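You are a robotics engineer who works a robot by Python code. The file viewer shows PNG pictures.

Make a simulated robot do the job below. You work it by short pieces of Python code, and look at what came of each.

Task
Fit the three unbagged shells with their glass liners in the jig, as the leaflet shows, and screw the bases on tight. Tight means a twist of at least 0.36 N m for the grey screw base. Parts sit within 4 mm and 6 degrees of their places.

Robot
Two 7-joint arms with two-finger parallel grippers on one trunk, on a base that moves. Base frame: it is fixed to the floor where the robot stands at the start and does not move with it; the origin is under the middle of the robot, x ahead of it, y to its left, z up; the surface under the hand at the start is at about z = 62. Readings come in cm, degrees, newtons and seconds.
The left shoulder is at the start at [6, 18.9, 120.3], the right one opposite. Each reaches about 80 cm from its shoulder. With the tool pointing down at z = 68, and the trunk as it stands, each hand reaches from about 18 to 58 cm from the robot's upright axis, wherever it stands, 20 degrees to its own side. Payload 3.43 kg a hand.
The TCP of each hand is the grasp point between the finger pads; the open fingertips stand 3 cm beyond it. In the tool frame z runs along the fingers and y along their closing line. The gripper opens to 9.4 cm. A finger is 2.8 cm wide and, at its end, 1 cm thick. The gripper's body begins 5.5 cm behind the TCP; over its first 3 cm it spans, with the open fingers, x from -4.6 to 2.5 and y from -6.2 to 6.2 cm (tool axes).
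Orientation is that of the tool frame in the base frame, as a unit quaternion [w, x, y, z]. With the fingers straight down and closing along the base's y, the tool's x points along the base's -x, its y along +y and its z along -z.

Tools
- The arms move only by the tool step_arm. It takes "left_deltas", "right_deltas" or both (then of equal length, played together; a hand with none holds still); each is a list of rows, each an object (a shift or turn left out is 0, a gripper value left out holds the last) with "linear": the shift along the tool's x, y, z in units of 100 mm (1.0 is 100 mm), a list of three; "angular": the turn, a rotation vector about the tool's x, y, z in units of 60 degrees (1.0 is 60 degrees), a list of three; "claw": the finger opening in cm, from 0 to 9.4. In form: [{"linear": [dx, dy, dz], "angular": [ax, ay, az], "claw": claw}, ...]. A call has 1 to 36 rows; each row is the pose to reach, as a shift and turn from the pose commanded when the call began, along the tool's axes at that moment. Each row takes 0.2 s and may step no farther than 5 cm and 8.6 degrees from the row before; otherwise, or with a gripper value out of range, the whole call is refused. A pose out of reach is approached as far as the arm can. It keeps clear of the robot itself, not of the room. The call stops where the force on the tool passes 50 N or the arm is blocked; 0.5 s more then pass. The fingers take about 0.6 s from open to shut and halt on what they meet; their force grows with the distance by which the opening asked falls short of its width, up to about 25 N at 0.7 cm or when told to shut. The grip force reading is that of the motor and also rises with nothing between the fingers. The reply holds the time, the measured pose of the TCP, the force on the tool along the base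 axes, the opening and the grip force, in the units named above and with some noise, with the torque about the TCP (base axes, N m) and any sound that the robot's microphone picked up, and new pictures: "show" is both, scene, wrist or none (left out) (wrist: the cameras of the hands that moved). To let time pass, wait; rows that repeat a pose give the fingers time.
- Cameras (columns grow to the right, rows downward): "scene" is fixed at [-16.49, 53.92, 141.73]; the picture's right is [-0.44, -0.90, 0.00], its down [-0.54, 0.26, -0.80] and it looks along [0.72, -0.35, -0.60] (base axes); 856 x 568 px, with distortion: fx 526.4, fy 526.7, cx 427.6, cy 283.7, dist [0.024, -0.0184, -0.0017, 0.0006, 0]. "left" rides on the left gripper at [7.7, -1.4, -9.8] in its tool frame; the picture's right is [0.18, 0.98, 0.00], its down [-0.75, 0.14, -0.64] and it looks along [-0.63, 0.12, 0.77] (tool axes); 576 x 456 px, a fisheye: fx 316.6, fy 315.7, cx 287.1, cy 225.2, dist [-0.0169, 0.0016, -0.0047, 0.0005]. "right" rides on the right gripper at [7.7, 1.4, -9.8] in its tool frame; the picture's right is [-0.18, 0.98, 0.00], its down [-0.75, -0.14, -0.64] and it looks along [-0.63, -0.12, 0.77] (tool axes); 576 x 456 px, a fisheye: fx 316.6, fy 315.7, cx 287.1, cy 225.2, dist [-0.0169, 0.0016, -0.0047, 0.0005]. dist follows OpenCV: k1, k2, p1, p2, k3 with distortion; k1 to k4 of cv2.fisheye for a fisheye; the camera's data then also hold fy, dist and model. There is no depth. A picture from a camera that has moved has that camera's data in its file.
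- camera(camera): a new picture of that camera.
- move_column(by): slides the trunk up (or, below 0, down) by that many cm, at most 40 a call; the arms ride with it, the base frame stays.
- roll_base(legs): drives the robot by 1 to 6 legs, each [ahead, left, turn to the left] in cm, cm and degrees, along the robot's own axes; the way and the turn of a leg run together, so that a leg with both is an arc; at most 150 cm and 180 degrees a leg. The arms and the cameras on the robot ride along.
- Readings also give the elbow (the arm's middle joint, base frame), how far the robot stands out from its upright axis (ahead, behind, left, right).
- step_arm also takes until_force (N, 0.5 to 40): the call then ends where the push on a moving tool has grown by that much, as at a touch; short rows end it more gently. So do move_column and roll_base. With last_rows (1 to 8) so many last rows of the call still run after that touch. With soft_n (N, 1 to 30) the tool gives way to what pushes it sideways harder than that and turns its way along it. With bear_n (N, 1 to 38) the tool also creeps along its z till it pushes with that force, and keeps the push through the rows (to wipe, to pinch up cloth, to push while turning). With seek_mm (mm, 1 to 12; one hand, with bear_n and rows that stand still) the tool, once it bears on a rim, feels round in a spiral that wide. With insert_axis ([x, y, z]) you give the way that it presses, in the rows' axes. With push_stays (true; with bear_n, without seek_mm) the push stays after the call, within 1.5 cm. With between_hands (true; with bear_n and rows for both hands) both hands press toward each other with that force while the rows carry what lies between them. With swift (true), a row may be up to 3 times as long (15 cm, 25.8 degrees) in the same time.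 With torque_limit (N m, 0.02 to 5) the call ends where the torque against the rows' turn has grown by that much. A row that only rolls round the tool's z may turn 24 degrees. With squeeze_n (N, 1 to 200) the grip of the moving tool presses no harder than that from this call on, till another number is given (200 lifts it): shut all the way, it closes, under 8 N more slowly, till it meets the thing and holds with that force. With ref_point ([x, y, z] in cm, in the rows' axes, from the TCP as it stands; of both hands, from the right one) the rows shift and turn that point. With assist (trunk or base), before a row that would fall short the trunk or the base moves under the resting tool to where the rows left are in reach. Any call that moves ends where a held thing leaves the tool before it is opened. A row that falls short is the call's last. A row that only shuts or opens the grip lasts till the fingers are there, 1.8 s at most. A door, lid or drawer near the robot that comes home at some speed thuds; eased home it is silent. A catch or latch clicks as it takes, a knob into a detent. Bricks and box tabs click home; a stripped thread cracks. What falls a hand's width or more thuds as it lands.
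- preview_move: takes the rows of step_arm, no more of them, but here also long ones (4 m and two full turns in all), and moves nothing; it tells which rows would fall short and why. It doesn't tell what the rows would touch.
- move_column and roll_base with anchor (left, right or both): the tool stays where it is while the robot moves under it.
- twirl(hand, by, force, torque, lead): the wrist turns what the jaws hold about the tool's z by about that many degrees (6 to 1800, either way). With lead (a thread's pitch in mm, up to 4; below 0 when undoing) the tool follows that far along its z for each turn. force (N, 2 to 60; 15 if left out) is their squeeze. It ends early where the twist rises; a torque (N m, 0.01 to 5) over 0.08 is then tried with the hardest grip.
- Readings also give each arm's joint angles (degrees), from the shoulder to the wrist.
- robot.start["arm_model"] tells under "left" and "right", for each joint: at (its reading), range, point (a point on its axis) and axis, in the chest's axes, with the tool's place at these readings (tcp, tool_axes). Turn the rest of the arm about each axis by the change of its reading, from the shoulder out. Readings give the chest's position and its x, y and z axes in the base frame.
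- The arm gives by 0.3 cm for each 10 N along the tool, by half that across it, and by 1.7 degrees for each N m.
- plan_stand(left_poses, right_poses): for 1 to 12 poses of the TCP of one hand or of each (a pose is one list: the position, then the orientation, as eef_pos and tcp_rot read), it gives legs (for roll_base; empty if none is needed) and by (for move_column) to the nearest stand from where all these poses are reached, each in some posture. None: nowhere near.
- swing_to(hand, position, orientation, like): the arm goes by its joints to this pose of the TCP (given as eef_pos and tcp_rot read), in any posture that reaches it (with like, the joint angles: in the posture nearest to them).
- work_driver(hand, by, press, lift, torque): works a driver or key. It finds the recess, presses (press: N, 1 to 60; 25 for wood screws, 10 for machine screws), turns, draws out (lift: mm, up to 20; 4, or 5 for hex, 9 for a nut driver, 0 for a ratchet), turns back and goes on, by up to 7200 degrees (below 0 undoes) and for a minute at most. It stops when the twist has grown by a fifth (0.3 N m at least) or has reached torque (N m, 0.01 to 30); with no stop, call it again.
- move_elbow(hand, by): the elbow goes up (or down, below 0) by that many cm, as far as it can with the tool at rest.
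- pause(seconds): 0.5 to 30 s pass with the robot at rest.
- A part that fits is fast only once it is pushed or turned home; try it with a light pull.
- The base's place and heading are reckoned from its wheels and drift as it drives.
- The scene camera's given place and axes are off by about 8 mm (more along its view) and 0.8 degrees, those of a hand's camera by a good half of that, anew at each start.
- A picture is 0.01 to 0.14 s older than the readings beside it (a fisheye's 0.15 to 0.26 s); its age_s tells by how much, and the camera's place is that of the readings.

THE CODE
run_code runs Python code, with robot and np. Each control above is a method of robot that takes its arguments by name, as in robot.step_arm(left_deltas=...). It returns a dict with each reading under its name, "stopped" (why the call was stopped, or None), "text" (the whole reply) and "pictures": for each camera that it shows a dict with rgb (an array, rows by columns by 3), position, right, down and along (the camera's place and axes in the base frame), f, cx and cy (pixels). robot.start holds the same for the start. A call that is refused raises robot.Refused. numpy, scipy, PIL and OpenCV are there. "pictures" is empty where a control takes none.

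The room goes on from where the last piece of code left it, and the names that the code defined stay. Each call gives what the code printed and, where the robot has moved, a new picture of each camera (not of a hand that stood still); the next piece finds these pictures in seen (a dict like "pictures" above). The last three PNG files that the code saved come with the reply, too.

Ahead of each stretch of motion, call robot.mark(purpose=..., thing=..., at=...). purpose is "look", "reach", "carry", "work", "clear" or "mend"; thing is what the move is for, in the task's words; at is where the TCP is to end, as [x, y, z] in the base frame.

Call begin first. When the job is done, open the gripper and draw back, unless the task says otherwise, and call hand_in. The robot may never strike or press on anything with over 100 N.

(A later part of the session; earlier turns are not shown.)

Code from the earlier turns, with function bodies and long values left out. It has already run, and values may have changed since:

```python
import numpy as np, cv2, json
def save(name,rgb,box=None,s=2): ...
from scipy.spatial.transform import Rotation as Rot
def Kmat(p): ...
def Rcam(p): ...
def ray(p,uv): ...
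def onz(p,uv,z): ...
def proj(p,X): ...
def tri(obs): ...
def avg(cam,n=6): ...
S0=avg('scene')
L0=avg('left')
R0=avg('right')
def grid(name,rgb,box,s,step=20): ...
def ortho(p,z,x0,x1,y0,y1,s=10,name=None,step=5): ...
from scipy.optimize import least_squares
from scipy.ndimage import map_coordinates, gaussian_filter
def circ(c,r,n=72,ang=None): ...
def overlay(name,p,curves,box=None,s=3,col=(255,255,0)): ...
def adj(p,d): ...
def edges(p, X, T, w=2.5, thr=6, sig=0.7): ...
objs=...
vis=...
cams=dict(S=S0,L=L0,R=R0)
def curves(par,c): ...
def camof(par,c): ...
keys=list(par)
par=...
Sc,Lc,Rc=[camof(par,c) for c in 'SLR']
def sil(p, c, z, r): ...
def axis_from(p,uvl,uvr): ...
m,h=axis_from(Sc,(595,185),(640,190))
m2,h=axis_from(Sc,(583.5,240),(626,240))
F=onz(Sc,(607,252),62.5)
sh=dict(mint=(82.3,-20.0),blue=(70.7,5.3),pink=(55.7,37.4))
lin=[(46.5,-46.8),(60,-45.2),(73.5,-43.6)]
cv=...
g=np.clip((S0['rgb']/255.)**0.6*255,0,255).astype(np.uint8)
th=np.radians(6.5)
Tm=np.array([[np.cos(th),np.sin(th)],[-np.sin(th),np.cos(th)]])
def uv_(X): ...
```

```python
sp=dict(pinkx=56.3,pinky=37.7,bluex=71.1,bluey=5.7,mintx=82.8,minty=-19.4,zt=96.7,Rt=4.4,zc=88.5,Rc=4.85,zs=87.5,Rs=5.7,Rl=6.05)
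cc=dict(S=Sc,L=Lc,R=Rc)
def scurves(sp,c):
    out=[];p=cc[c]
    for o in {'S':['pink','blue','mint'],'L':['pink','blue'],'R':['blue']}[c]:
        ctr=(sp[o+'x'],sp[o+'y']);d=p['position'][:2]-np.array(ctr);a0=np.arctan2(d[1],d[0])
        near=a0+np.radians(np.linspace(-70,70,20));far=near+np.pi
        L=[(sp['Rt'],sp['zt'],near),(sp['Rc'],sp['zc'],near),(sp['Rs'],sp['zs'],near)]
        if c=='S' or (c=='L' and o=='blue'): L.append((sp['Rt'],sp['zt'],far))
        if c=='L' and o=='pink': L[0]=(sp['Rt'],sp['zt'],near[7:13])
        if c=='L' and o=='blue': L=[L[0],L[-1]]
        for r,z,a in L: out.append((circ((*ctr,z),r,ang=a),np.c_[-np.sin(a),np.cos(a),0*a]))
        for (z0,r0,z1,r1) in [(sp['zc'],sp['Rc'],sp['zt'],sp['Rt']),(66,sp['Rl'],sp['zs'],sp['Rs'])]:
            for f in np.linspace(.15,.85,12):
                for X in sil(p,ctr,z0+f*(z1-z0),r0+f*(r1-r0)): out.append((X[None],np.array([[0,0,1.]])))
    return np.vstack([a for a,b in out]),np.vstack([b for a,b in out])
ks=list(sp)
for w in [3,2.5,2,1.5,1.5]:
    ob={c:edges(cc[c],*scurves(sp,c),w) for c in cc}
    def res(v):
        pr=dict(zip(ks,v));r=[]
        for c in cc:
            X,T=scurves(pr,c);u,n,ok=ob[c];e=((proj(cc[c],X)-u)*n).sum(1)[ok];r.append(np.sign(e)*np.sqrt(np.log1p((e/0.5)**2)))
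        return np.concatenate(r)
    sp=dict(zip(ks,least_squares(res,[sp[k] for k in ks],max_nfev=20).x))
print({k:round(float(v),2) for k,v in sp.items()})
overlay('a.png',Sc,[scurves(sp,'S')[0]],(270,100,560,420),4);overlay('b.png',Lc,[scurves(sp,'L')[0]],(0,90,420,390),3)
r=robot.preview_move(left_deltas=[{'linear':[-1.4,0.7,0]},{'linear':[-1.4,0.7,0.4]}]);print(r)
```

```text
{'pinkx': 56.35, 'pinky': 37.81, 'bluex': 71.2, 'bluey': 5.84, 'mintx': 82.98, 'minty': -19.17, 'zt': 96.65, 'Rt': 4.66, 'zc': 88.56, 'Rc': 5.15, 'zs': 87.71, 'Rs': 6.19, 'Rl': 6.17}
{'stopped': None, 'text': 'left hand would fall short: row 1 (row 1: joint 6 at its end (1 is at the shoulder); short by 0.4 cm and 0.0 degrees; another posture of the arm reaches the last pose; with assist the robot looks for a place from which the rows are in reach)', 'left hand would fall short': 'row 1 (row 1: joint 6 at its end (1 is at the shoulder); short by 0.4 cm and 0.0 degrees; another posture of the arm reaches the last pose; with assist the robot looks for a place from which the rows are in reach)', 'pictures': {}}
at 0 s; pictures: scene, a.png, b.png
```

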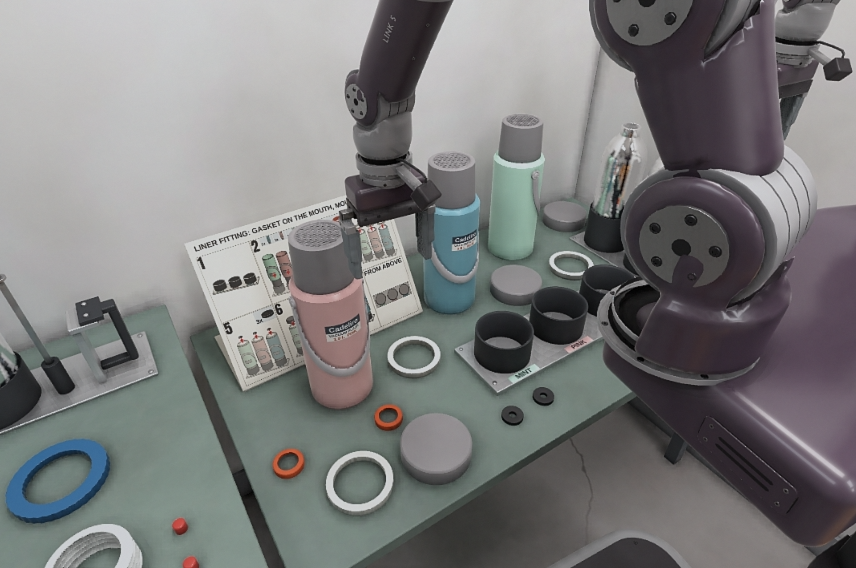

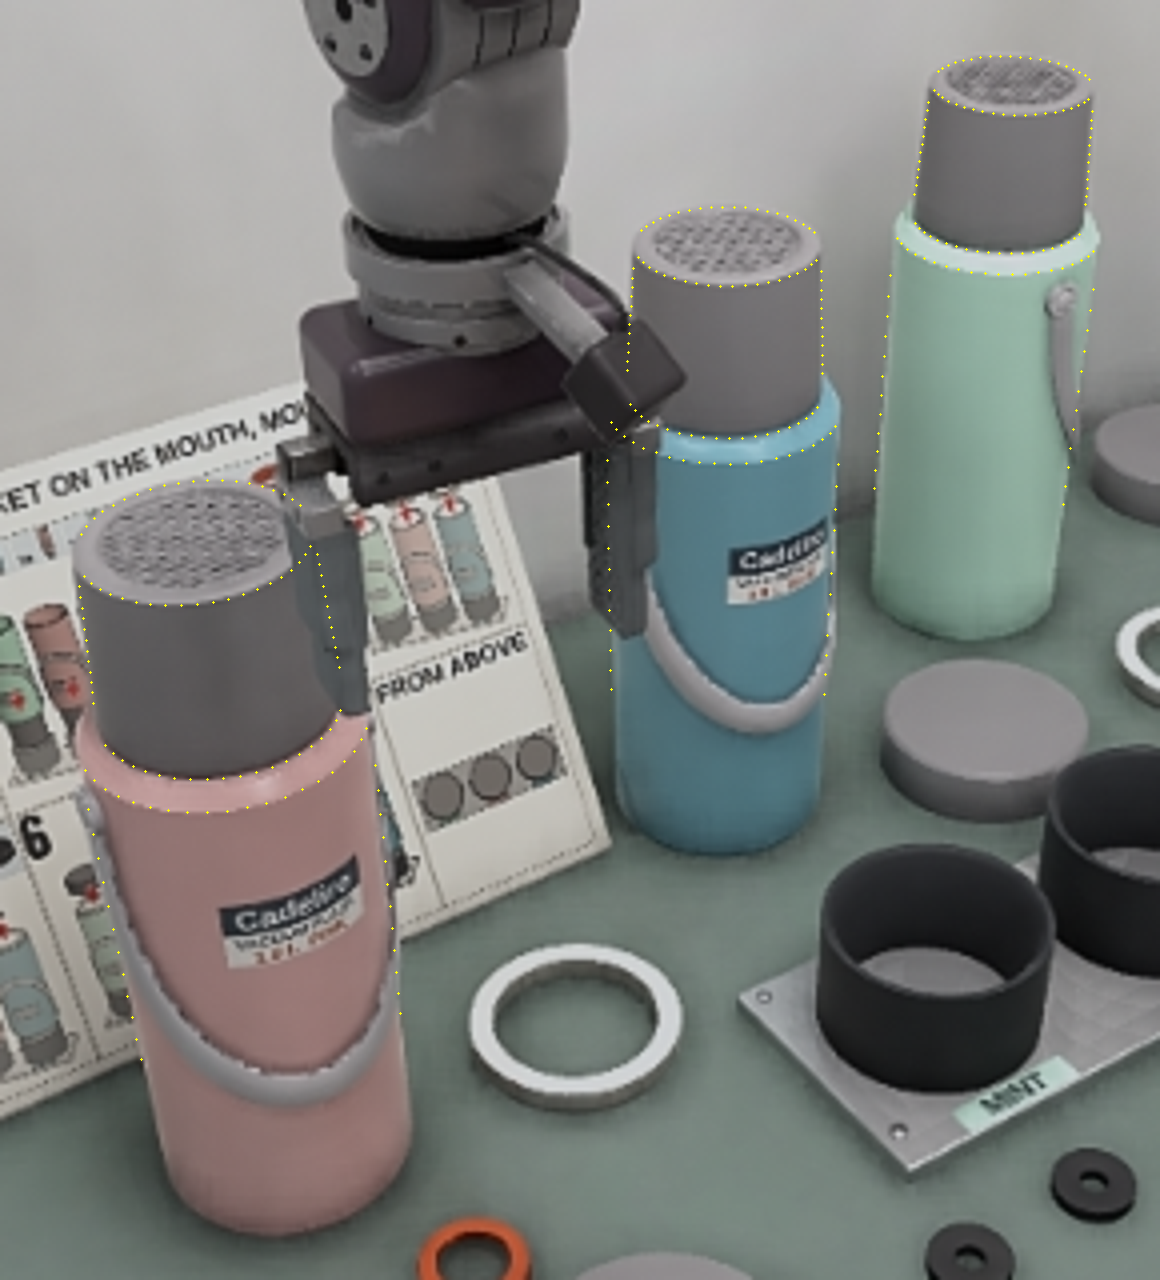

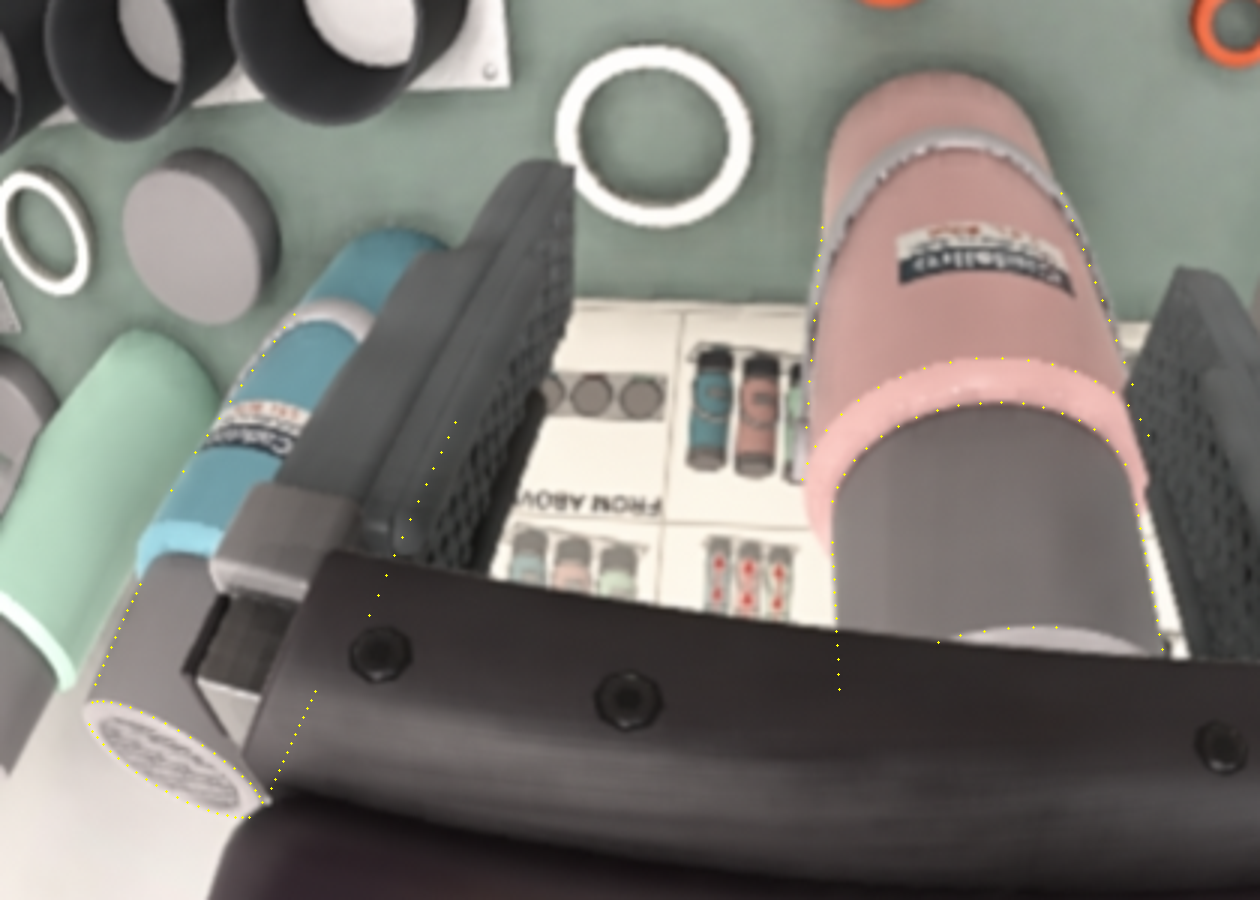

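```python
from scipy.spatial.transform import Slerp, RotationSpline
from scipy.interpolate import PchipInterpolator, CubicSpline
AM=robot.start['arm_model']; ST=dict(robot.start)
def q2R(q): return Rot.from_quat([q[1],q[2],q[3],q[0]]).as_matrix()
def R2q(R): q=Rot.from_matrix(R).as_quat(); return [float(q[3]),float(q[0]),float(q[1]),float(q[2])]
def rv(a,deg): a=np.array(a,float); return Rot.from_rotvec(a/np.linalg.norm(a)*np.radians(deg)).as_matrix()
Rz=lambda d: rv([0,0,1],d)
RD=np.diag([-1.,1,-1])
def ori(head,down,roll=0):
    # tool z at heading, 'down' degrees below level; roll 0: camera below / toward the robot
    return Rz(head)@rv([0,1,0],down-90)@RD@Rz(roll)
def meas(h,s=None):
    s=s or ST; return np.array(s[h+'_eef_pos'],float),q2R(s[h+'_tcp_rot'])
CMD={h:meas(h) for h in ('left','right')}
def chest(s=None):
    s=s or ST; return np.array(s['chest position'],float),np.array(s['chest axes'],float).T
def mkchest(x,y,hd,z): return np.array([x,y,z],float),Rz(hd)
def _rod(a,t):
    K=np.array([[0,-a[2],a[1]],[a[2],0,-a[0]],[-a[1],a[0],0]]);return np.eye(3)+np.sin(t)*K+(1-np.cos(t))*K@K
_A={h:(np.array(AM[h]['point']),np.array(AM[h]['axis'])/np.linalg.norm(AM[h]['axis'],axis=1,keepdims=True),np.array(AM[h]['at']),np.array(AM[h]['tcp']),np.array(AM[h]['tool_axes']).T,np.array(AM[h]['range'])) for h in ('left','right')}
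def fk(h,q,ch):
    P,A,q0,tcp,TA,_=_A[h];R=ch[1].copy();t=ch[0].copy();pts=[];axs=[]
    for i in range(7):
        pts.append(R@P[i]+t);axs.append(R@A[i]);Ri=_rod(A[i],np.radians(q[i]-q0[i]));t=t+R@(P[i]-Ri@P[i]);R=R@Ri
    return R@tcp+t,R@TA,np.array(pts),np.array(axs)
def ik(h,p,R,q,ch,it=40):
    q=np.array(q,float);rg=_A[h][5]
    for k in range(it):
        pp,RR,pts,axs=fk(h,q,ch);e=np.r_[p-pp,20*Rot.from_matrix(R@RR.T).as_rotvec()]
        if np.linalg.norm(e)<0.02: break
        J=np.vstack([np.cross(axs,pp-pts).T,20*axs.T]);W=np.ones(7)
        for _ in range(3):
            Jw=J*W;dq=np.degrees(W*(Jw.T@np.linalg.solve(Jw@Jw.T+0.3*np.eye(6),e)))
            bad=((q+dq<rg[:,0])&(dq<0)&(q<rg[:,0]+.5))|((q+dq>rg[:,1])&(dq>0)&(q>rg[:,1]-.5))
            if not bad.any(): break
            W[bad]=0
        dq*=min(1,15/max(1e-9,np.abs(dq).max()));q=np.clip(q+dq,rg[:,0],rg[:,1])
    return q,np.linalg.norm(e)
def boxpts(x,y,z,d=1.0):
    g=[np.linspace(a,b,max(2,int((b-a)/d)+1)) for a,b in (x,y,z)];G=np.stack(np.meshgrid(*g,indexing='ij'),-1).reshape(-1,3)
    m=sum((np.isclose(G[:,i],g[i][0])|np.isclose(G[:,i],g[i][-1])) for i in range(3))>0;return G[m]
def fingerpts(w):
    f=np.vstack([boxpts((-1.4,1.4),(w/2,w/2+1),(0.5,3),.7),boxpts((-1.4,1.4),(w/2,w/2+1.8),(-5.5,0.5))]);return np.vstack([f,f*[1,-1,1]])
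def bodypts(h):
    s=-1 if h=='left' else 1
    return np.vstack([boxpts((-4.6,2.5),(-6.4,6.4),(-12,-5.5),1.5),boxpts((6.2,10.3),(s*1.4-2,s*1.4+2),(-13,-9),2)])
def seg(a,b,r0,r1,n=8): t=np.linspace(0,1,n)[:,None];return np.c_[a+(b-a)*t,r0+(r1-r0)*t]
def armsph(h,q,ch):
    p,R,pts,axs=fk(h,q,ch)
    return np.vstack([seg(pts[1],pts[2],7,6.5),seg(pts[2],pts[3],6.5,6),seg(pts[3],pts[4],6,4.5,5),seg(pts[4],pts[5],4.5,4.2),seg(pts[5],p-R[:,2]*13,4.4,4.4,4)])
def TT(u,v,z): return np.r_[Tm.T@np.array([u,v],float),z]
ZT=61.85
OB={}  # name -> list of (x,y,r,z0,z1)
def shell_up(c): return [(*c,6.2,ZT,88.5),(*c,5.15,88,92.5),(*c,4.9,92,96.7)]
for k in ('pink','blue','mint'): OB[k]=shell_up((sp[k+'x'],sp[k+'y']))
for k in ('cupM','cupP','cupB'): OB[k]=[(par[k+'x'],par[k+'y'],5.8,ZT,69.6)]
for k in ('baseL','baseM','baseR'): OB[k]=[(par[k+'x'],par[k+'y'],6.2,ZT,65.4)]
for i,c in enumerate([(46,-47),(59.8,-45.3),(73.5,-43.7)]): OB['lin%d'%(i+1)]=[(*c,5.5,ZT,90),(*c,2.6,89,95.5)];OB['rack%d'%(i+1)]=[(*c,5.9,ZT,71)]
def sdf(P,skip=()):
    out={}
    for k,L in OB.items():
        if k in skip: continue
        d=np.full(len(P),1e3)
        for x,y,r,z0,z1 in L:
            a=np.hypot(P[:,0]-x,P[:,1]-y)-r;b=np.maximum(z0-P[:,2],P[:,2]-z1)
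            d=np.minimum(d,np.hypot(np.maximum(a,0),np.maximum(b,0))+np.minimum(np.maximum(a,b),0))
        out[k]=d
    U=P[:,:2]@Tm.T
    if 'table' not in skip: out['table']=np.hypot(np.maximum(27.3-U[:,0],0),np.maximum(P[:,2]-ZT,0))+np.minimum(np.maximum(27.3-U[:,0],P[:,2]-ZT),0)
    out['wallR']=U[:,1]+64;out['wallB']=92-U[:,0]
    # leaflet: leaning board
    a=np.array([68.3,ZT]);b=np.array([80,89]);Q=np.c_[U[:,0],P[:,2]];t=np.clip((Q-a)@(b-a)/((b-a)@(b-a)),0,1)
    out['leaflet']=np.hypot(np.linalg.norm(Q-a-t[:,None]*(b-a),axis=1),np.maximum(np.abs(U[:,1]-27)-22,0))
    out['tableL']=np.hypot(np.maximum(54-U[:,1],0),np.maximum(P[:,2]-76,0))
    return out
def path(p0,R0,c0,wps,v=3.6,w=6.5,ease=True,minrows=2):
    # wps: list of (p,R,claw); smooth curve through them
    Ps=[p0]+[np.array(a[0],float) for a in wps];Rs=[R0]+[a[1] for a in wps];Cs=[c0]+[a[2] for a in wps]
    d=[max(np.linalg.norm(Ps[i+1]-Ps[i])/v,np.degrees(Rot.from_matrix(Rs[i+1]@Rs[i].T).magnitude())/w,0.3) for i in range(len(wps))]
    t=np.r_[0,np.cumsum(d)];fp=PchipInterpolator(t,np.array(Ps));sl=Slerp(t,Rot.from_matrix(np.array(Rs)))
    tt=np.linspace(0,t[-1],400);PP=fp(tt);RR=sl(tt)
    ds=np.maximum(np.linalg.norm(np.diff(PP,axis=0),axis=1)/v,np.degrees((RR[1:]*RR[:-1].inv()).magnitude())/w)+1e-6;s=np.r_[0,np.cumsum(ds)]
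    return dict(t=t,tt=tt,s=s,fp=fp,sl=sl,Cs=Cs,L=s[-1])
def prof(n,ramp=2.5):
    k=np.arange(n)+.5;w=np.minimum(1,np.minimum(k+.3,n-k+.3)/ramp);return np.cumsum(w)/w.sum(),w.sum()
def nrows(L,ramp=2.5,mn=2):
    n=mn
    while prof(n,ramp)[1]<L: n+=1
    return n
def sample(pa,n=None):
    n=n or nrows(pa['L']);t=np.clip(np.interp(prof(n)[0]*pa['L'],pa['s'],pa['tt']),0,pa['t'][-1])
    return [(pa['fp'](x),pa['sl'](x).as_matrix(),float(np.interp(x,pa['t'],pa['Cs']))) for x in t]
CLAW=dict(left=9.4,right=9.4)
def plan(h,wps,start=None,n=None,**k):
    p,R=start[:2] if start else CMD[h];c=start[2] if start else CLAW[h]
    wps=[(a[0],a[1],a[2] if len(a)>2 and a[2] is not None else c) for a in wps]
    return sample(path(p,R,c,wps,**k),n)
def rows(h,poses,start=None,claw=True):
    p0,R0=start or CMD[h];out=[]
    for p,R,c in poses:
        r={'linear':[float(x) for x in R0.T@(p-p0)/10],'angular':[float(x) for x in np.degrees(Rot.from_matrix(R0.T@R).as_rotvec())/60]}
        if claw and c is not None: r['claw']=float(np.clip(round(c,2),0,9.4))
        out.append(r)
    return out
def check(h,poses,q=None,ch=None,held=None,skip=(),fskip=(),hskip=(),show=True,w=None):
    q=np.array(ST[h+'_joint angles'] if q is None else q,float);ch=ch or chest();best={};emax=0;B=bodypts(h);Q=[]
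    for i,(p,R,c) in enumerate(poses):
        q,e=ik(h,p,R,q,ch);emax=max(emax,e);Q.append(q);S=armsph(h,q,ch)
        parts=[('arm',S[:,:3],S[:,3],skip),('body',B@R.T+p,0,skip),('fing',fingerpts(w if w is not None else c)@R.T+p,0,tuple(skip)+tuple(fskip))]
        if held is not None: parts.append(('held',held@R.T+p,0,tuple(skip)+tuple(hskip)))
        for nm,P,r,sk in parts:
            for k,d in sdf(P,sk).items():
                m=float((d-r).min())
                if m<best.get((nm,k),(1e3,))[0]: best[nm,k]=(round(m,1),i)
    if show: print(h,'n',len(poses),'ikerr %.2f'%emax,'qend',q.round(0),'qmin',np.min(Q,0).round(0),'qmax',np.max(Q,0).round(0),'\n   ',[(k,v) for k,v in sorted(best.items(),key=lambda a:a[1][0])[:5]])
    return q
def preview(**pl):
    a={h+'_deltas':rows(h,p[:: max(1,int(np.ceil(len(p)/36)))]) for h,p in pl.items()}
    print(robot.preview_move(**a)['text'])
def brief(r,hs):
    print('t',r['clock'],'stopped:',r['stopped'])
    for h in hs: print(' ',h,r[h+'_eef_pos'],'F',r[h+'_wrist_force'],'T',r[h+'_torque'],'w',r[h+'_width'],'g',r[h+'_grasp_force'],'q',r[h+'_joint angles'])
    known=('clock','left_','right_','trunk travel','robot x','stands out','chest ','at ')
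    for l in r['text'].split('\n'):
        if l and not l.startswith(known): print('  |',l)
def upd(r):
    for k,v in r.items():
        if k!='pictures': ST[k]=v
def go(left=None,right=None,claw=True,quiet=False,**kw):
    pl={h:p for h,p in (('left',left),('right',right)) if p is not None};n=max(len(p) for p in pl.values())
    pl={h:list(p)+[p[-1]]*(n-len(p)) for h,p in pl.items()};k=int(np.ceil(n/36));cuts=np.linspace(0,n,k+1).round().astype(int)
    for a,b in zip(cuts[:-1],cuts[1:]):
        r=robot.step_arm(**{h+'_deltas':rows(h,p[a:b],claw=(claw if isinstance(claw,bool) else h in claw)) for h,p in pl.items()},**kw);upd(r)
        for h,p in pl.items():
            if (claw if isinstance(claw,bool) else h in claw): CLAW[h]=p[b-1][2]
            m=meas(h);dev=np.linalg.norm(m[0]-p[b-1][0])
            CMD[h]=m if (r['stopped'] or 'bear_n' in kw or 'soft_n' in kw or dev>1.5) else p[b-1][:2]
        if r['stopped']: break
    if not quiet: brief(r,pl)
    return r
def pic(c,n=3):
    p=avg(c,n);return adj(p,np.array([par[c[0].upper()+str(i)] for i in range(6)]))
print(fk('left',ST['left_joint angles'],chest())[0],ST['left_eef_pos'],ori(0,90).round(2))
# label azimuths from label corners
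def oncyl(p,uv,c,r):
    d=ray(p,uv)[0];o=p['position'];oc=o[:2]-c;a=d[:2]@d[:2];b=oc@d[:2];D=b*b-a*(oc@oc-r*r)
    if D<0: return None
    X=o+d*(-b-np.sqrt(D))/a;return round(np.degrees(np.arctan2(X[1]-c[1],X[0]-c[0]))%360,1),round(X[2],1)
C={k:np.array([sp[k+'x'],sp[k+'y']]) for k in ('pink','blue','mint')}
print('pink',[oncyl(Sc,u,C['pink'],6.2) for u in [(323.8,326.3),(358.3,313),(326,340.8),(360,327)]],[oncyl(Lc,u,C['pink'],6.2) for u in [(299.5,184),(357.5,188.3)]])
print('blue',[oncyl(Sc,u,C['blue'],6.2) for u in [(451.3,237.3),(475.8,228.3)]])
print('mint pivot',oncyl(Sc,(534.8,174),C['mint'],6.6),'pink pivot',oncyl(Sc,(291,301),C['pink'],6.7))
```

```text
[ 42.01746224  30.91601691 100.88775556] [42.14, 30.83, 100.81] [[-1.  0.  0.]
 [ 0.  1.  0.]
 [ 0.  0. -1.]]
pink [(np.float64(154.5), np.float64(82.6)), (np.float64(215.7), np.float64(82.7)), (np.float64(154.2), np.float64(79.3)), (np.float64(216.0), np.float64(79.5))] [(np.float64(217.6), np.float64(82.5)), (np.float64(157.5), np.float64(82.6))]
blue [(np.float64(154.4), np.float64(82.6)), (np.float64(213.4), np.float64(82.8))]
mint pivot (np.float64(182.7), np.float64(86.0)) pink pivot (np.float64(104.2), np.float64(86.6))
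at 0 s; pictures: none, as the robot has not moved
```

```python
def tool2w(h,P,s=None): p,R=meas(h,s);return np.array(P,float)@R.T+p
tip=[np.linspace([1.4,s*4.7,-4],[1.4,s*4.7,3],30) for s in (1,-1)]+[np.linspace([1.4,s*4.7,3],[-1.4,s*4.7,3],12) for s in (1,-1)]+[np.linspace([1.4,s*4.7,3],[1.4,s*5.7,3],6) for s in (1,-1)]+[np.linspace([-1.4,s*4.7,-4],[-1.4,s*4.7,3],30) for s in (1,-1)]
overlay('a.png',Lc,[tool2w('left',t) for t in tip],(110,120,460,320),4)
overlay('b.png',Rc,[tool2w('right',t) for t in tip],(110,120,460,320),4)
def capgrip(c,head,d=1.1,down=13,z=94.9,roll=0):
    R=ori(head,down,roll);f=np.array([np.cos(np.radians(head)),np.sin(np.radians(head)),0])
    return np.r_[c,z]-f*d-R[:,2]*3,R
pg,Rg=capgrip(C['pink'],6.5);pre=pg-Rg[:,2]*5
A=plan('left',[(pre,Rg)]);check('left',A);preview(left=A);print(pg,pre)
```

```text
left n 14 ikerr 2.73 qend [  34.    8.   95.   60.  149.   55. -172.] qmin [  19.  -17.   26.   60.    1.   10. -172.] qmax [ 34.  23.  95. 103. 149.  55. -19.] 
    [(('fing', 'pink'), (2.5, 13)), (('body', 'pink'), (9.4, 13)), (('arm', 'pink'), (11.7, 13)), (('body', 'baseL'), (23.3, 13)), (('fing', 'tableL'), (25.2, 13))]
left hand would fall short: row 13, 14 (row 13: joint 3, 6, 7 at its end (1 is at the shoulder); short by 0.6 cm and 7.0 degrees; another posture of the arm reaches the last pose; with assist the robot looks for a place from which the rows are in reach)
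[52.35254169 37.35949217 95.57485316] [47.51200833 36.80798305 96.69960843]
at 0 s; pictures: scene, a.png, b.png
```

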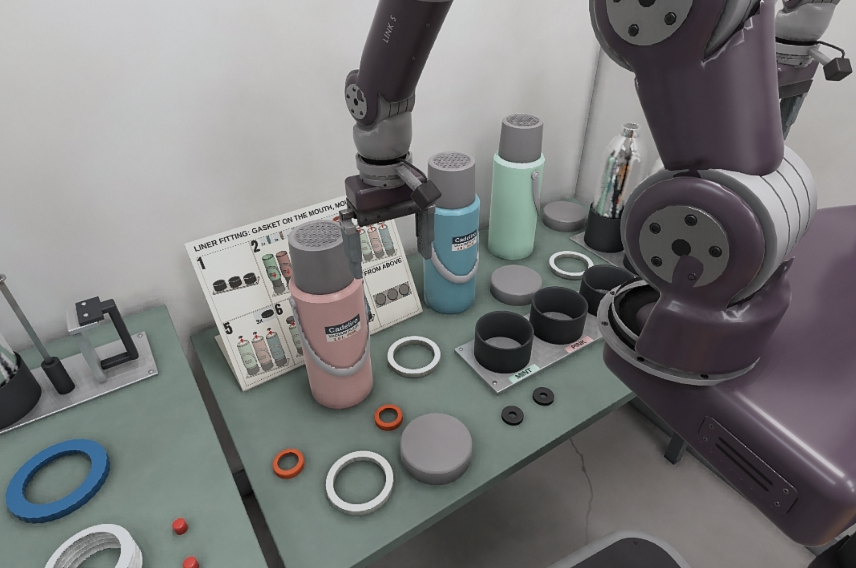

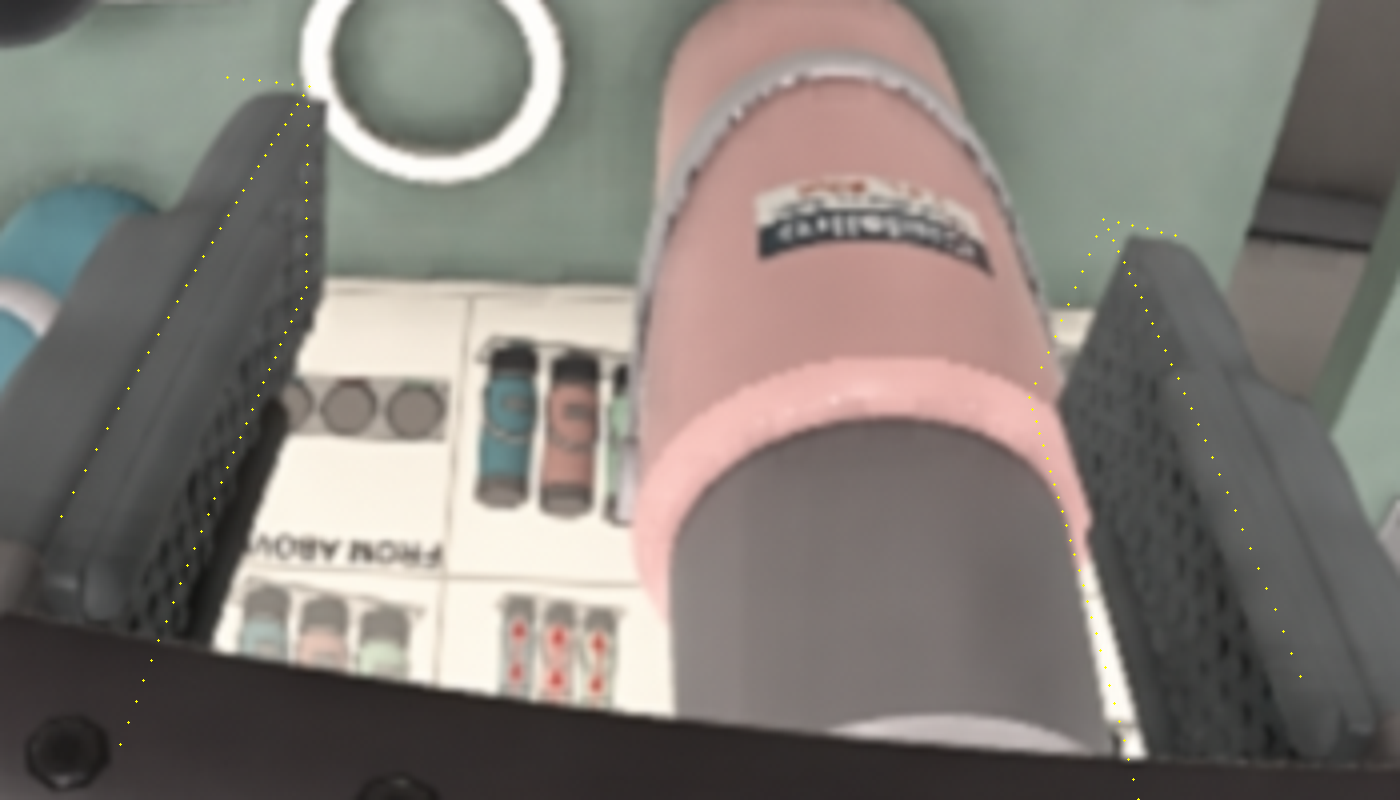

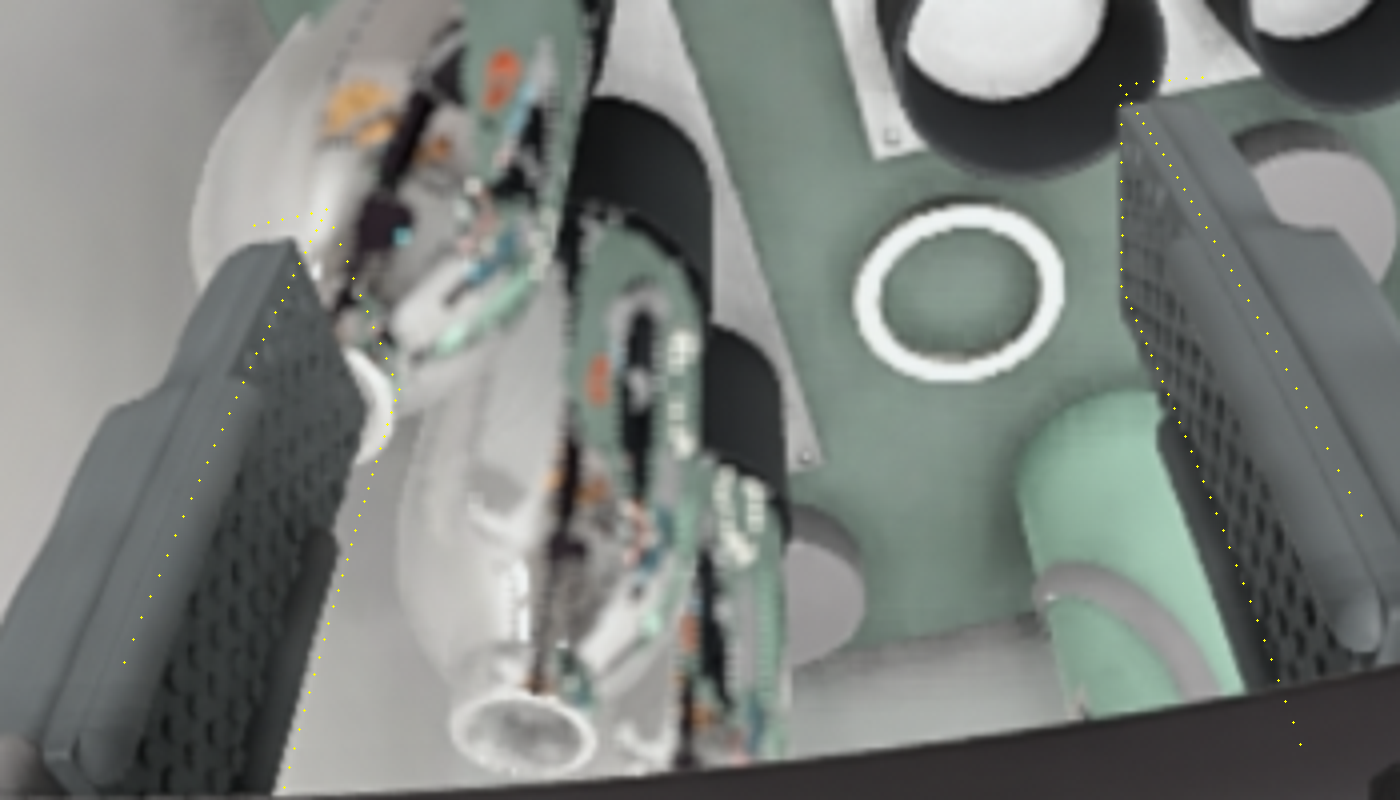

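```python
tips={'L':[((0,-1),(191.0,144.5)),((1,-1),(190.0,194.5)),((0,1),(391.5,179.0)),((1,1),(374.5,222.5))],
      'R':[((0,-1),(182.0,179.5)),((1,-1),(200.5,223.3)),((0,1),(389.0,145.5)),((1,1),(390.0,195.3))]}
par.update(fxa=1.3,fxb=-1.3,fz=3.0,fy=4.7,eb=0.0);par.update({'s_'+k:v for k,v in sp.items()})
keys=list(par);S00=robot.start
def getsp(pr): return {k:pr['s_'+k] for k in sp}
def sgn(p,u,n):
    G=p['_g0.7'].mean(0);f=lambda q:map_coordinates(G,[q[:,1],q[:,0]],order=1,mode='nearest');a,b=f(u+1.5*n),f(u-1.5*n);return (a-b)/(a+b+1)
for it,w in enumerate([2,1.5,1.5]):
    ob={}
    for c in cams:
        X,T=curves(par,c);X2,T2=scurves(getsp(par),c);q=camof(par,c);u,n,ok=edges(q,np.vstack([X,X2]),np.vstack([T,T2]),w);ob[c]=(u,n,ok,sgn(q,u,n))
    def res(v):
        pr=dict(zip(keys,v));r=[]
        for c in cams:
            q=camof(pr,c);X=np.vstack([curves(pr,c)[0],scurves(getsp(pr),c)[0]]);u,n,ok,sg_=ob[c];e=(((proj(q,X)-u)*n).sum(1)-pr['eb']*sg_)[ok]
            r.append(np.sign(e)*np.sqrt(np.log1p((e/0.5)**2)))
            sg=np.array([.45,.45,.7,.5,.5,.5])*(1 if c=='S' else .55)
            r.append(np.array([pr[c+str(i)] for i in range(6)])/sg*1.5)
            if c in tips:
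                for (a,s_),u_ in tips[c]: r.append((proj(q,tool2w({'L':'left','R':'right'}[c],[pr['fxb'] if a else pr['fxa'],s_*pr['fy'],pr['fz']],S00))-u_)*2.5)
        r.append([(pr['zt']-62)/0.5,(pr['fxa']+pr['fxb'])/0.02,(pr['fxa']-1.3)/.2,(pr['fz']-3)/.07,(pr['fy']-4.7)/.04])
        return np.concatenate(r)
    s=least_squares(res,[par[k] for k in keys],max_nfev=8);par=dict(zip(keys,s.x))
print({k:round(float(v),2) for k,v in par.items()})
Sc,Lc,Rc=[camof(par,c) for c in 'SLR'];sp=getsp(par)
for c in tips:
    for (a,s_),u_ in tips[c]: print(c,(proj(camof(par,c),tool2w({'L':'left','R':'right'}[c],[par['fxb'] if a else par['fxa'],s_*par['fy'],par['fz']],S00))-u_).round(1),end=' ')
def iks(h,p,R,ch,phis=np.arange(20,230,3.)):
    sg=1 if h=='left' else -1;Rc_=ch[1];W=Rc_.T@(p-R[:,2]*20.5-ch[0])-np.array([5.82,sg*18.89,0.05]);az=np.degrees(np.arctan2(W[1],W[0]));r=np.hypot(W[0],W[1]);out=[];rg=_A[h][5]
    Rt=Rz(-az)@Rc_.T@R
    for phi in phis:
        a=np.radians(phi-7.35);E=np.array([r-27.27*np.sin(a),W[2]-27.27*np.cos(a)]);D=np.linalg.norm(E);cb=(D*D-15.87**2-16.25**2)/(2*15.87*16.25)
        if abs(cb)>1: continue
        b=np.arccos(cb);a2=np.degrees(np.arctan2(E[0],E[1])-np.arctan2(16.25*np.sin(b),15.87+16.25*np.cos(b)));j2=a2+0.1;j3=np.degrees(b)-12.33;j4=phi-j2-j3
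        M=rv([0,1,0],-phi)@Rt  # = Rz(-j5) Ry(j6) Rz(-j7) for left
        for br in (1,-1):
            j6=br*np.degrees(np.arccos(np.clip(M[2,2],-1,1)));t5=np.degrees(np.arctan2(br*M[1,2],br*M[0,2]));t7=np.degrees(np.arctan2(br*M[2,1],-br*M[2,0]))
            q=np.array([sg*az,j2,j3,j4,-sg*t5,j6,-sg*t7]);out.append((min((q-rg[:,0]).min(),(rg[:,1]-q).min(),np.degrees(b)),q))
    return sorted(out,key=lambda a:-a[0])
for h in ('left','right'):
    p,R=meas(h);R=R@rv([1,.3,.5],20)
    m,q=iks(h,p,R,chest())[0];pp,RR,_,_=fk(h,q,chest());print('\n',h,m,q.round(0),(pp-p).round(2),np.degrees(Rot.from_matrix(RR@R.T).magnitude()))
```

```text
{'zt': 62.39, 'Rro': 5.52, 'Rri': 4.2, 'hr': 0.92, 'Rgo': 2.47, 'Rgi': 1.75, 'hg': 0.47, 'Rpo': 2.1, 'hp': 0.04, 'Rb': 6.1, 'hb': 3.04, 'Rco': 5.66, 'hc': 7.26, 'hpl': 0.75, 'Rci': 4.97, 'ringLx': 34.15, 'ringLy': 41.68, 'ringMx': 56.19, 'ringMy': 21.64, 'ringRx': 67.62, 'ringRy': -27.81, 'g1x': 44.44, 'g1y': 32.33, 'g2x': 43.16, 'g2y': 51.3, 'g3x': 39.25, 'g3y': -27.62, 'p1x': 34.52, 'p1y': 11.77, 'p2x': 35.7, 'p2y': 4.02, 'p3x': 36.0, 'p3y': -16.69, 'baseLx': 33.6, 'baseLy': 27.99, 'baseMx': 65.94, 'baseMy': -9.8, 'baseRx': 86.66, 'baseRy': -40.27, 'cupMx': 48.52, 'cupMy': 5.14, 'cupPx': 50.2, 'cupPy': -9.81, 'cupBx': 51.88, 'cupBy': -24.68, 'S0': 0.52, 'S1': -0.04, 'S2': 2.05, 'S3': -0.22, 'S4': -0.01, 'S5': 0.69, 'L0': -0.04, 'L1': -0.17, 'L2': 0.1, 'L3': 0.51, 'L4': -0.1, 'L5': -0.14, 'R0': 0.01, 'R1': -0.29, 'R2': 0.25, 'R3': 0.23, 'R4': -0.1, 'R5': -0.32, 'fxa': 1.35, 'fxb': -1.35, 'fz': 2.91, 'fy': 4.75, 'eb': -0.81, 's_pinkx': 56.09, 's_pinky': 37.39, 's_bluex': 70.71, 's_bluey': 5.68, 's_mintx': 82.36, 's_minty': -19.12, 's_zt': 96.61, 's_Rt': 4.58, 's_zc': 88.67, 's_Rc': 5.06, 's_zs': 87.76, 's_Rs': 6.09, 's_Rl': 6.1}
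L [-0.3  0.5] L [-0.3 -0.3] L [1.1 0. ] L [-0.6 -0.4] R [ 0.1 -0.7] R [ 0.4 -0.5] R [0.2 0.4] R [-0.7  0.7] 
 left 6.587411557314773 [ 25.  43.   2. 101.  17.  48. -46.] [ 0.04  0.01 -0.01] 0.08028135107256319

 right 13.244829238599038 [ 17.  17.  20. 107. -28.  42.  13.] [0.05 0.01 0.02] 0.08673757896203563
at 0 s; pictures: none, as the robot has not moved
```

```python
C={k:np.array([sp[k+'x'],sp[k+'y']])+0.25*np.array([1,.5]) for k in ('pink','blue','mint')};ZT=62.2;HS=34.4
CUP={k:np.array([par['cup'+k[0].upper()+'x'],par['cup'+k[0].upper()+'y']]) for k in ('mint','pink','blue')}
def H(p,R): M=np.eye(4);M[:3,:3]=R;M[:3,3]=p;return M
def unH(M): return M[:3,3].copy(),M[:3,:3].copy()
inv=np.linalg.inv
# shell frame: origin cap top centre, z toward the open end, x toward the label
def shellframe(c,lab,z=96.6): x=np.array([np.cos(np.radians(lab)),np.sin(np.radians(lab)),0]);zz=np.array([0,0,-1.]);return H(np.r_[c,z],np.c_[x,np.cross(zz,x),zz])
def rimgrip(az,flip,depth=2.5,r=5.65):
    e=np.array([np.cos(np.radians(az)),np.sin(np.radians(az)),0]);z=np.array([0,0,-1.]);y=e*flip
    return H(e*r+[0,0,HS-depth+3],np.c_[np.cross(y,z),y,z])
def shellpts():
    return np.vstack([circ((0,0,z),r,20) for z,r in [(0,4.65),(4,4.9),(8,5.15)]+[(z,6.2) for z in np.arange(9,33,3)]+[(HS,5.9)]])
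def xf(M,P): return np.array(P)@M[:3,:3].T+M[:3,3]
def best(h,M,ch,f=None,phis=np.arange(60,210,6.)):
    L=[a for a in iks(h,*unH(M),ch,phis) if f is None or f(a[1])];return L[0] if L else (-99,None)
pg,Rg=capgrip(C['pink'],20.3);GA=inv(shellframe(C['pink'],186))@H(pg,Rg)
fin=H(np.r_[CUP['pink'],63.0],Rz(186.5))
out=[]
for Hs in (124,128,132):
  ch=mkchest(.19,.04,0,Hs)
  print(Hs,[(best('right',H([0,0,dz],np.eye(3))@fin@rimgrip(az,fl),ch,lambda q:q[5]>0)[0].__round__(1)) for az,fl in ((90,-1),(-90,1)) for dz in (0,9)])
ch=mkchest(.19,.04,0,130)
for x in (42,48):
 for y in (0,8,16):
  for z in (88,95):
   for hd in (-35,-15,5):
    for dn in (0,-13):
     for ro in (-160,-135,135,160):
      MA=H([x,y,z],ori(hd,dn,ro));S=MA@inv(GA)
      if S[1,2]>0.15: continue
      a=best('left',MA,ch,lambda q:q[5]<0 and q[6]*ro<0)
      if a[0]<5: continue
      for az,fl in ((90,-1),(-90,1)):
        b=best('right',S@rimgrip(az,fl),ch)
        if b[0]>3: out.append((min(a[0],b[0]),x,y,z,hd,dn,ro,az,a[1].round(0),b[1].round(0),S[:3,2].round(2)))
out.sort(key=lambda a:-a[0]);print(len(out))
for o in out[:25]: print(o)
```

```text
124 [np.float64(19.0), np.float64(7.0), np.float64(19.0), np.float64(7.0)]
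128 [np.float64(25.0), np.float64(13.0), np.float64(19.0), np.float64(13.0)]
132 [np.float64(25.0), np.float64(19.0), np.float64(25.0), np.float64(19.0)]
232
(np.float64(25.000000000000014), 48, 0, 88, -35, 0, -135, 90, array([-16.,  91.,  52.,  37., -19., -90., 135.]), array([  36.,   43.,   26.,   87., -126.,  -58.,  115.]), array([-0.21, -0.69,  0.69]))
(np.float64(25.000000000000014), 48, 0, 88, -35, 0, -135, -90, array([-16.,  91.,  52.,  37., -19., -90., 135.]), array([  26.,   28.,   26.,   96., -122.,  -57.,  124.]), array([-0.21, -0.69,  0.69]))
(np.float64(25.000000000000014), 48, 0, 88, -15, 0, -135, -90, array([-32.,  91.,  53.,  37.,  17., -90., 135.]), array([  20.,   41.,   36.,   48., -137.,  -80.,  138.]), array([ 0.04, -0.72,  0.69]))
(np.float64(25.000000000000014), 48, 8, 88, -35, 0, -135, 90, array([  2.,  90.,  57.,  33., -37., -90., 135.]), array([  26.,   35.,   34.,   93., -114.,  -52.,  111.]), array([-0.21, -0.69,  0.69]))
(np.float64(25.000000000000014), 48, 8, 88, -35, 0, -135, -90, array([  2.,  90.,  57.,  33., -37., -90., 135.]), array([  14.,   16.,   43.,   91., -113.,  -52.,  128.]), array([-0.21, -0.69,  0.69]))
(np.float64(25.000000000000014), 48, 16, 88, -35, 0, -135, 90, array([ 19.,  92.,  49.,  39., -54., -90., 135.]), array([ 14.,  36.,  29., 103., -99., -47., 105.]), array([-0.21, -0.69,  0.69]))
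(np.float64(25.000000000000014), 48, 16, 88, -35, 0, -135, -90, array([ 19.,  92.,  49.,  39., -54., -90., 135.]), array([  1.,  25.,  25., 107., -98., -45., 122.]), array([-0.21, -0.69,  0.69]))
(np.float64(25.000000000000014), 48, 16, 95, -35, 0, -135, 90, array([ 19.,  68.,  68.,  44., -54., -90., 135.]), array([  14.,   18.,   39.,   99., -109.,  -50.,  120.]), array([-0.21, -0.69,  0.69]))
(np.float64(25.000000000000014), 48, 16, 95, -35, 0, -135, -90, array([ 19.,  68.,  68.,  44., -54., -90., 135.]), array([   1.,   14.,   25.,  105., -110.,  -48.,  138.]), array([-0.21, -0.69,  0.69]))
(np.float64(24.442843002727727), 48, 0, 95, -35, 0, -135, 90, array([-16.,  67.,  71.,  42., -19., -90., 135.]), array([  36.,   24.,   43.,   77., -131.,  -65.,  126.]), array([-0.21, -0.69,  0.69]))
(np.float64(24.442843002727727), 48, 0, 95, -35, 0, -135, -90, array([-16.,  67.,  71.,  42., -19., -90., 135.]), array([  26.,   16.,   31.,   91., -127.,  -64.,  136.]), array([-0.21, -0.69,  0.69]))
(np.float64(23.629591174692678), 48, 0, 95, -15, 0, -135, -90, array([-32.,  67.,  71.,  41.,  17., -90., 135.]), array([  20.,   38.,   27.,   56., -138.,  -84.,  142.]), array([ 0.04, -0.72,  0.69]))
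(np.float64(23.079994473838582), 48, 0, 88, -15, 0, -135, 90, array([-32.,  91.,  53.,  37.,  17., -90., 135.]), array([  27.,   66.,   22.,   38., -141.,  -84.,  133.]), array([ 0.04, -0.72,  0.69]))
(np.float64(22.86485390872896), 48, 8, 88, -15, 0, -135, 90, array([-14.,  87.,  68.,  25.,  -1., -90., 135.]), array([  19.,   54.,   34.,   43., -136.,  -75.,  134.]), array([ 0.04, -0.72,  0.69]))
(np.float64(22.86485390872896), 48, 8, 88, -15, 0, -135, -90, array([-14.,  87.,  68.,  25.,  -1., -90., 135.]), array([  11.,   39.,   32.,   61., -132.,  -71.,  138.]), array([ 0.04, -0.72,  0.69]))
(np.float64(22.81632223326804), 48, 0, 95, -15, 0, -135, 90, array([-32.,  67.,  71.,  41.,  17., -90., 135.]), array([  27.,   55.,   26.,   39., -141.,  -88.,  137.]), array([ 0.04, -0.72,  0.69]))
(np.float64(21.976629248529903), 42, 16, 88, -35, 0, -135, 90, array([ 25.,  87.,  64.,  35., -60., -93., 130.]), array([ 17.,  22.,  46., 105., -96., -47.,  97.]), array([-0.21, -0.69,  0.69]))
(np.float64(21.976629248529903), 42, 16, 88, -35, 0, -135, -90, array([ 25.,  87.,  64.,  35., -60., -93., 130.]), array([  2.,  12.,  36., 114., -93., -44., 114.]), array([-0.21, -0.69,  0.69]))
(np.float64(20.819617879914375), 48, 16, 88, -15, 0, -135, 90, array([  6.,  87.,  71.,  23., -21., -90., 135.]), array([  10.,   51.,   32.,   55., -130.,  -66.,  134.]), array([ 0.04, -0.72,  0.69]))
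(np.float64(20.819617879914375), 48, 16, 88, -15, 0, -135, -90, array([  6.,  87.,  71.,  23., -21., -90., 135.]), array([   1.,   35.,   38.,   59., -127.,  -65.,  143.]), array([ 0.04, -0.72,  0.69]))
(np.float64(20.705551888200375), 42, 8, 88, 5, 0, -135, -90, array([-39.,  86.,  69.,  31.,  44., -94., 139.]), array([   5.,   52.,   28.,   40., -140.,  -87.,  138.]), array([ 0.28, -0.67,  0.69]))
(np.float64(20.241237710639098), 42, 8, 88, -35, 0, -135, 90, array([  2.,  86.,  72.,  28., -38., -95., 131.]), array([  31.,   24.,   47.,   97., -114.,  -50.,  104.]), array([-0.21, -0.69,  0.69]))
(np.float64(20.241237710639098), 42, 8, 88, -35, 0, -135, -90, array([  2.,  86.,  72.,  28., -38., -95., 131.]), array([  17.,   18.,   29.,  115., -106.,  -49.,  113.]), array([-0.21, -0.69,  0.69]))
(np.float64(20.203979565060166), 48, 8, 95, -35, 0, -135, 90, array([  2.,  71.,  61.,  55., -37., -95., 131.]), array([  26.,   17.,   46.,   87., -122.,  -57.,  124.]), array([-0.21, -0.69,  0.69]))
(np.float64(20.203979565060166), 48, 8, 95, -35, 0, -135, -90, array([  2.,  71.,  61.,  55., -37., -95., 131.]), array([  14.,   19.,   17.,  107., -117.,  -55.,  134.]), array([-0.21, -0.69,  0.69]))
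at 0 s; pictures: none, as the robot has not moved
```

```python
out=[]
for Hs in (128,132):
 ch=mkchest(.19,.04,0,Hs)
 for x in (44,48,52):
  for y in (-6,2,10):
   for z in (84,90):
    for hd in (-50,-35,-20):
     for dn in (0,-13):
      for ro in (-160,-150):
       MA=H([x,y,z],ori(hd,dn,ro));S=MA@inv(GA)
       a=best('left',MA,ch,lambda q:q[5]<0 and q[6]*ro<0,np.arange(120,200,6.))
       if a[0]<8: continue
       for az,fl in ((90,-1),(-90,1)):
        b=best('right',S@rimgrip(az,fl),ch,lambda q:q[5]>15,np.arange(110,180,6.))
        if b[0]>3: out.append((round(min(a[0],b[0])),Hs,x,y,z,hd,dn,ro,az,a[1].round(0),b[1].round(0),S[:3,2].round(2)))
out.sort(key=lambda a:-a[0]);print(len(out))
for o in out[:22]: print(o)
```

```text
470
(22, 128, 44, 10, 84, -50, 0, -150, 90, array([ 15., 104.,  28.,  55., -65., -93., 145.]), array([  9.,  16.,  29., 125.,  90.,  31., -64.]), array([-0.23, -0.49,  0.84]))
(22, 128, 44, 10, 84, -50, 0, -150, -90, array([ 15., 104.,  28.,  55., -65., -93., 145.]), array([ -7.,  12.,  24., 116.,  72.,  29., -27.]), array([-0.23, -0.49,  0.84]))
(22, 128, 48, 10, 84, -50, 0, -150, 90, array([ 13., 109.,  16.,  55., -63., -90., 150.]), array([  8.,  19.,  29., 116.,  81.,  31., -53.]), array([-0.23, -0.49,  0.84]))
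(22, 128, 48, 10, 84, -50, 0, -150, -90, array([ 13., 109.,  16.,  55., -63., -90., 150.]), array([ -6.,  14.,  30., 102.,  62.,  31., -16.]), array([-0.23, -0.49,  0.84]))
(22, 132, 44, 2, 84, -50, 0, -150, -90, array([ -3., 113.,  30.,  37., -47., -90., 150.]), array([  8.,  15.,  31., 112.,  72.,  33., -41.]), array([-0.23, -0.49,  0.84]))
(22, 132, 44, 10, 84, -50, 0, -150, 90, array([ 15., 115.,  23.,  41., -65., -90., 150.]), array([  9.,   9.,  54., 108.,  90.,  31., -64.]), array([-0.23, -0.49,  0.84]))
(22, 132, 44, 10, 84, -50, 0, -150, -90, array([ 15., 115.,  23.,  41., -65., -90., 150.]), array([ -7.,  15.,  31., 112.,  83.,  27., -39.]), array([-0.23, -0.49,  0.84]))
(22, 132, 44, 10, 90, -50, 0, -150, 90, array([ 15.,  95.,  38.,  53., -65., -93., 145.]), array([  9.,   7.,  35., 121.,  80.,  32., -53.]), array([-0.23, -0.49,  0.84]))
(22, 132, 44, 10, 90, -50, 0, -150, -90, array([ 15.,  95.,  38.,  53., -65., -93., 145.]), array([ -7.,   4.,  33., 109.,  63.,  31., -15.]), array([-0.23, -0.49,  0.84]))
(22, 132, 48, 10, 90, -50, 0, -150, 90, array([ 13.,  99.,  28.,  52., -63., -90., 150.]), array([  8.,  10.,  38., 110.,  72.,  33., -42.]), array([-0.23, -0.49,  0.84]))
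(21, 128, 44, 10, 90, -50, 0, -150, -90, array([ 15.,  81.,  51.,  54., -65., -93., 145.]), array([ -7.,   4.,  22., 114.,  55.,  34.,  -6.]), array([-0.23, -0.49,  0.84]))
(21, 132, 44, 2, 84, -50, 0, -150, 90, array([ -3., 113.,  30.,  37., -47., -90., 150.]), array([ 25.,  18.,  42., 110.,  75.,  34., -65.]), array([-0.23, -0.49,  0.84]))
(21, 132, 48, 10, 90, -50, 0, -150, -90, array([ 13.,  99.,  28.,  52., -63., -90., 150.]), array([-6.,  6., 40., 95., 54., 34., -6.]), array([-0.23, -0.49,  0.84]))
(20, 128, 44, 2, 84, -50, 0, -150, -90, array([ -3.,  96.,  51.,  32., -47., -90., 150.]), array([  8.,  13.,  23., 116.,  64.,  35., -31.]), array([-0.23, -0.49,  0.84]))
(20, 128, 48, -6, 84, -35, -13, -150, -90, array([-28., 120.,  26.,  22.,  -7., -91., 152.]), array([ 12.,  13.,  22., 112.,  53.,  35., -42.]), array([-0.26, -0.42,  0.87]))
(20, 128, 48, 2, 84, -50, 0, -150, 90, array([ -2., 106.,  24.,  50., -48., -90., 150.]), array([ 22.,  31.,  11., 122.,  69.,  35., -54.]), array([-0.23, -0.49,  0.84]))
(20, 128, 48, 10, 90, -50, 0, -150, 90, array([ 13.,  94.,  19.,  72., -63., -93., 145.]), array([  8.,   7.,  30., 115.,  63.,  35., -32.]), array([-0.23, -0.49,  0.84]))
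(20, 132, 44, 10, 90, -50, 0, -160, 90, array([ 15., 108.,   7.,  76., -66., -95., 149.]), array([ -1.,  18.,  13., 121.,  50.,  30.,  -9.]), array([-0.11, -0.39,  0.92]))
(19, 128, 44, 2, 84, -50, 0, -150, 90, array([ -3.,  96.,  51.,  32., -47., -90., 150.]), array([ 25.,  12.,  38., 114.,  66.,  36., -55.]), array([-0.23, -0.49,  0.84]))
(19, 128, 44, 10, 90, -50, 0, -150, 90, array([ 15.,  81.,  51.,  54., -65., -93., 145.]), array([  9.,   7.,  23., 128.,  71.,  33., -42.]), array([-0.23, -0.49,  0.84]))
(19, 132, 44, 2, 90, -50, 0, -150, 90, array([ -3.,  89.,  59.,  32., -47., -90., 150.]), array([ 25.,  18.,  22., 124.,  66.,  36., -55.]), array([-0.23, -0.49,  0.84]))
(19, 132, 44, 10, 84, -35, 0, -150, 90, array([  8., 111.,  35.,  40., -43., -94., 146.]), array([ 10.,  37.,  17., 110.,  67.,  36., -55.]), array([-0.1 , -0.53,  0.84]))
at 0 s; pictures: none, as the robot has not moved
```

```python
def shoulder(h,ch=None): ch=ch or chest();return ch[0]+ch[1]@np.array([5.82,18.89 if h=='left' else -18.89,0.05])
def azim(h,p,ch=None): d=np.array(p)[:2]-shoulder(h,ch)[:2];return np.degrees(np.arctan2(d[1],d[0]))
def fplan(f,N=30,**k):
    W=[f(t) for t in np.linspace(0,1,N+1)];return plan(None,W[1:],start=W[0],**k)
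def lerp(a,b,t): return np.array(a,float)*(1-t)+np.array(b,float)*t
def ss(t,a=0,b=1): t=np.clip((t-a)/(b-a),0,1);return t*t*(3-2*t)
hdp=azim('left',C['pink']);pg,Rg=capgrip(C['pink'],hdp,z=94.9);pre=pg-Rg[:,2]*4.5
p0=CMD['left'][0]
def f(t):
    p=lerp(p0,pre,t);a=azim('left',p);return p,ori(a,lerp(90,13,t),lerp(azim('left',p0),0,t)),9.4
print(np.degrees(Rot.from_matrix(f(0)[1]@CMD['left'][1].T).magnitude()),hdp)
A=fplan(f);check('left',A);preview(left=A)
```

```text
0.11459152082900122 20.272177497819083
left n 15 ikerr 0.01 qend [ 20.  35.  61.  91.   0. -83.   0.] qmin [ 18.  17.  26.  91.  -0. -83. -18.] qmax [ 20.  35.  61. 109.   0.  29.   0.] 
    [(('fing', 'pink'), (2.1, 14)), (('body', 'pink'), (9.0, 14)), (('arm', 'pink'), (12.1, 14)), (('body', 'baseL'), (23.2, 14)), (('fing', 'leaflet'), (24.3, 14))]
every row is in reach
at 0 s; pictures: scene
```

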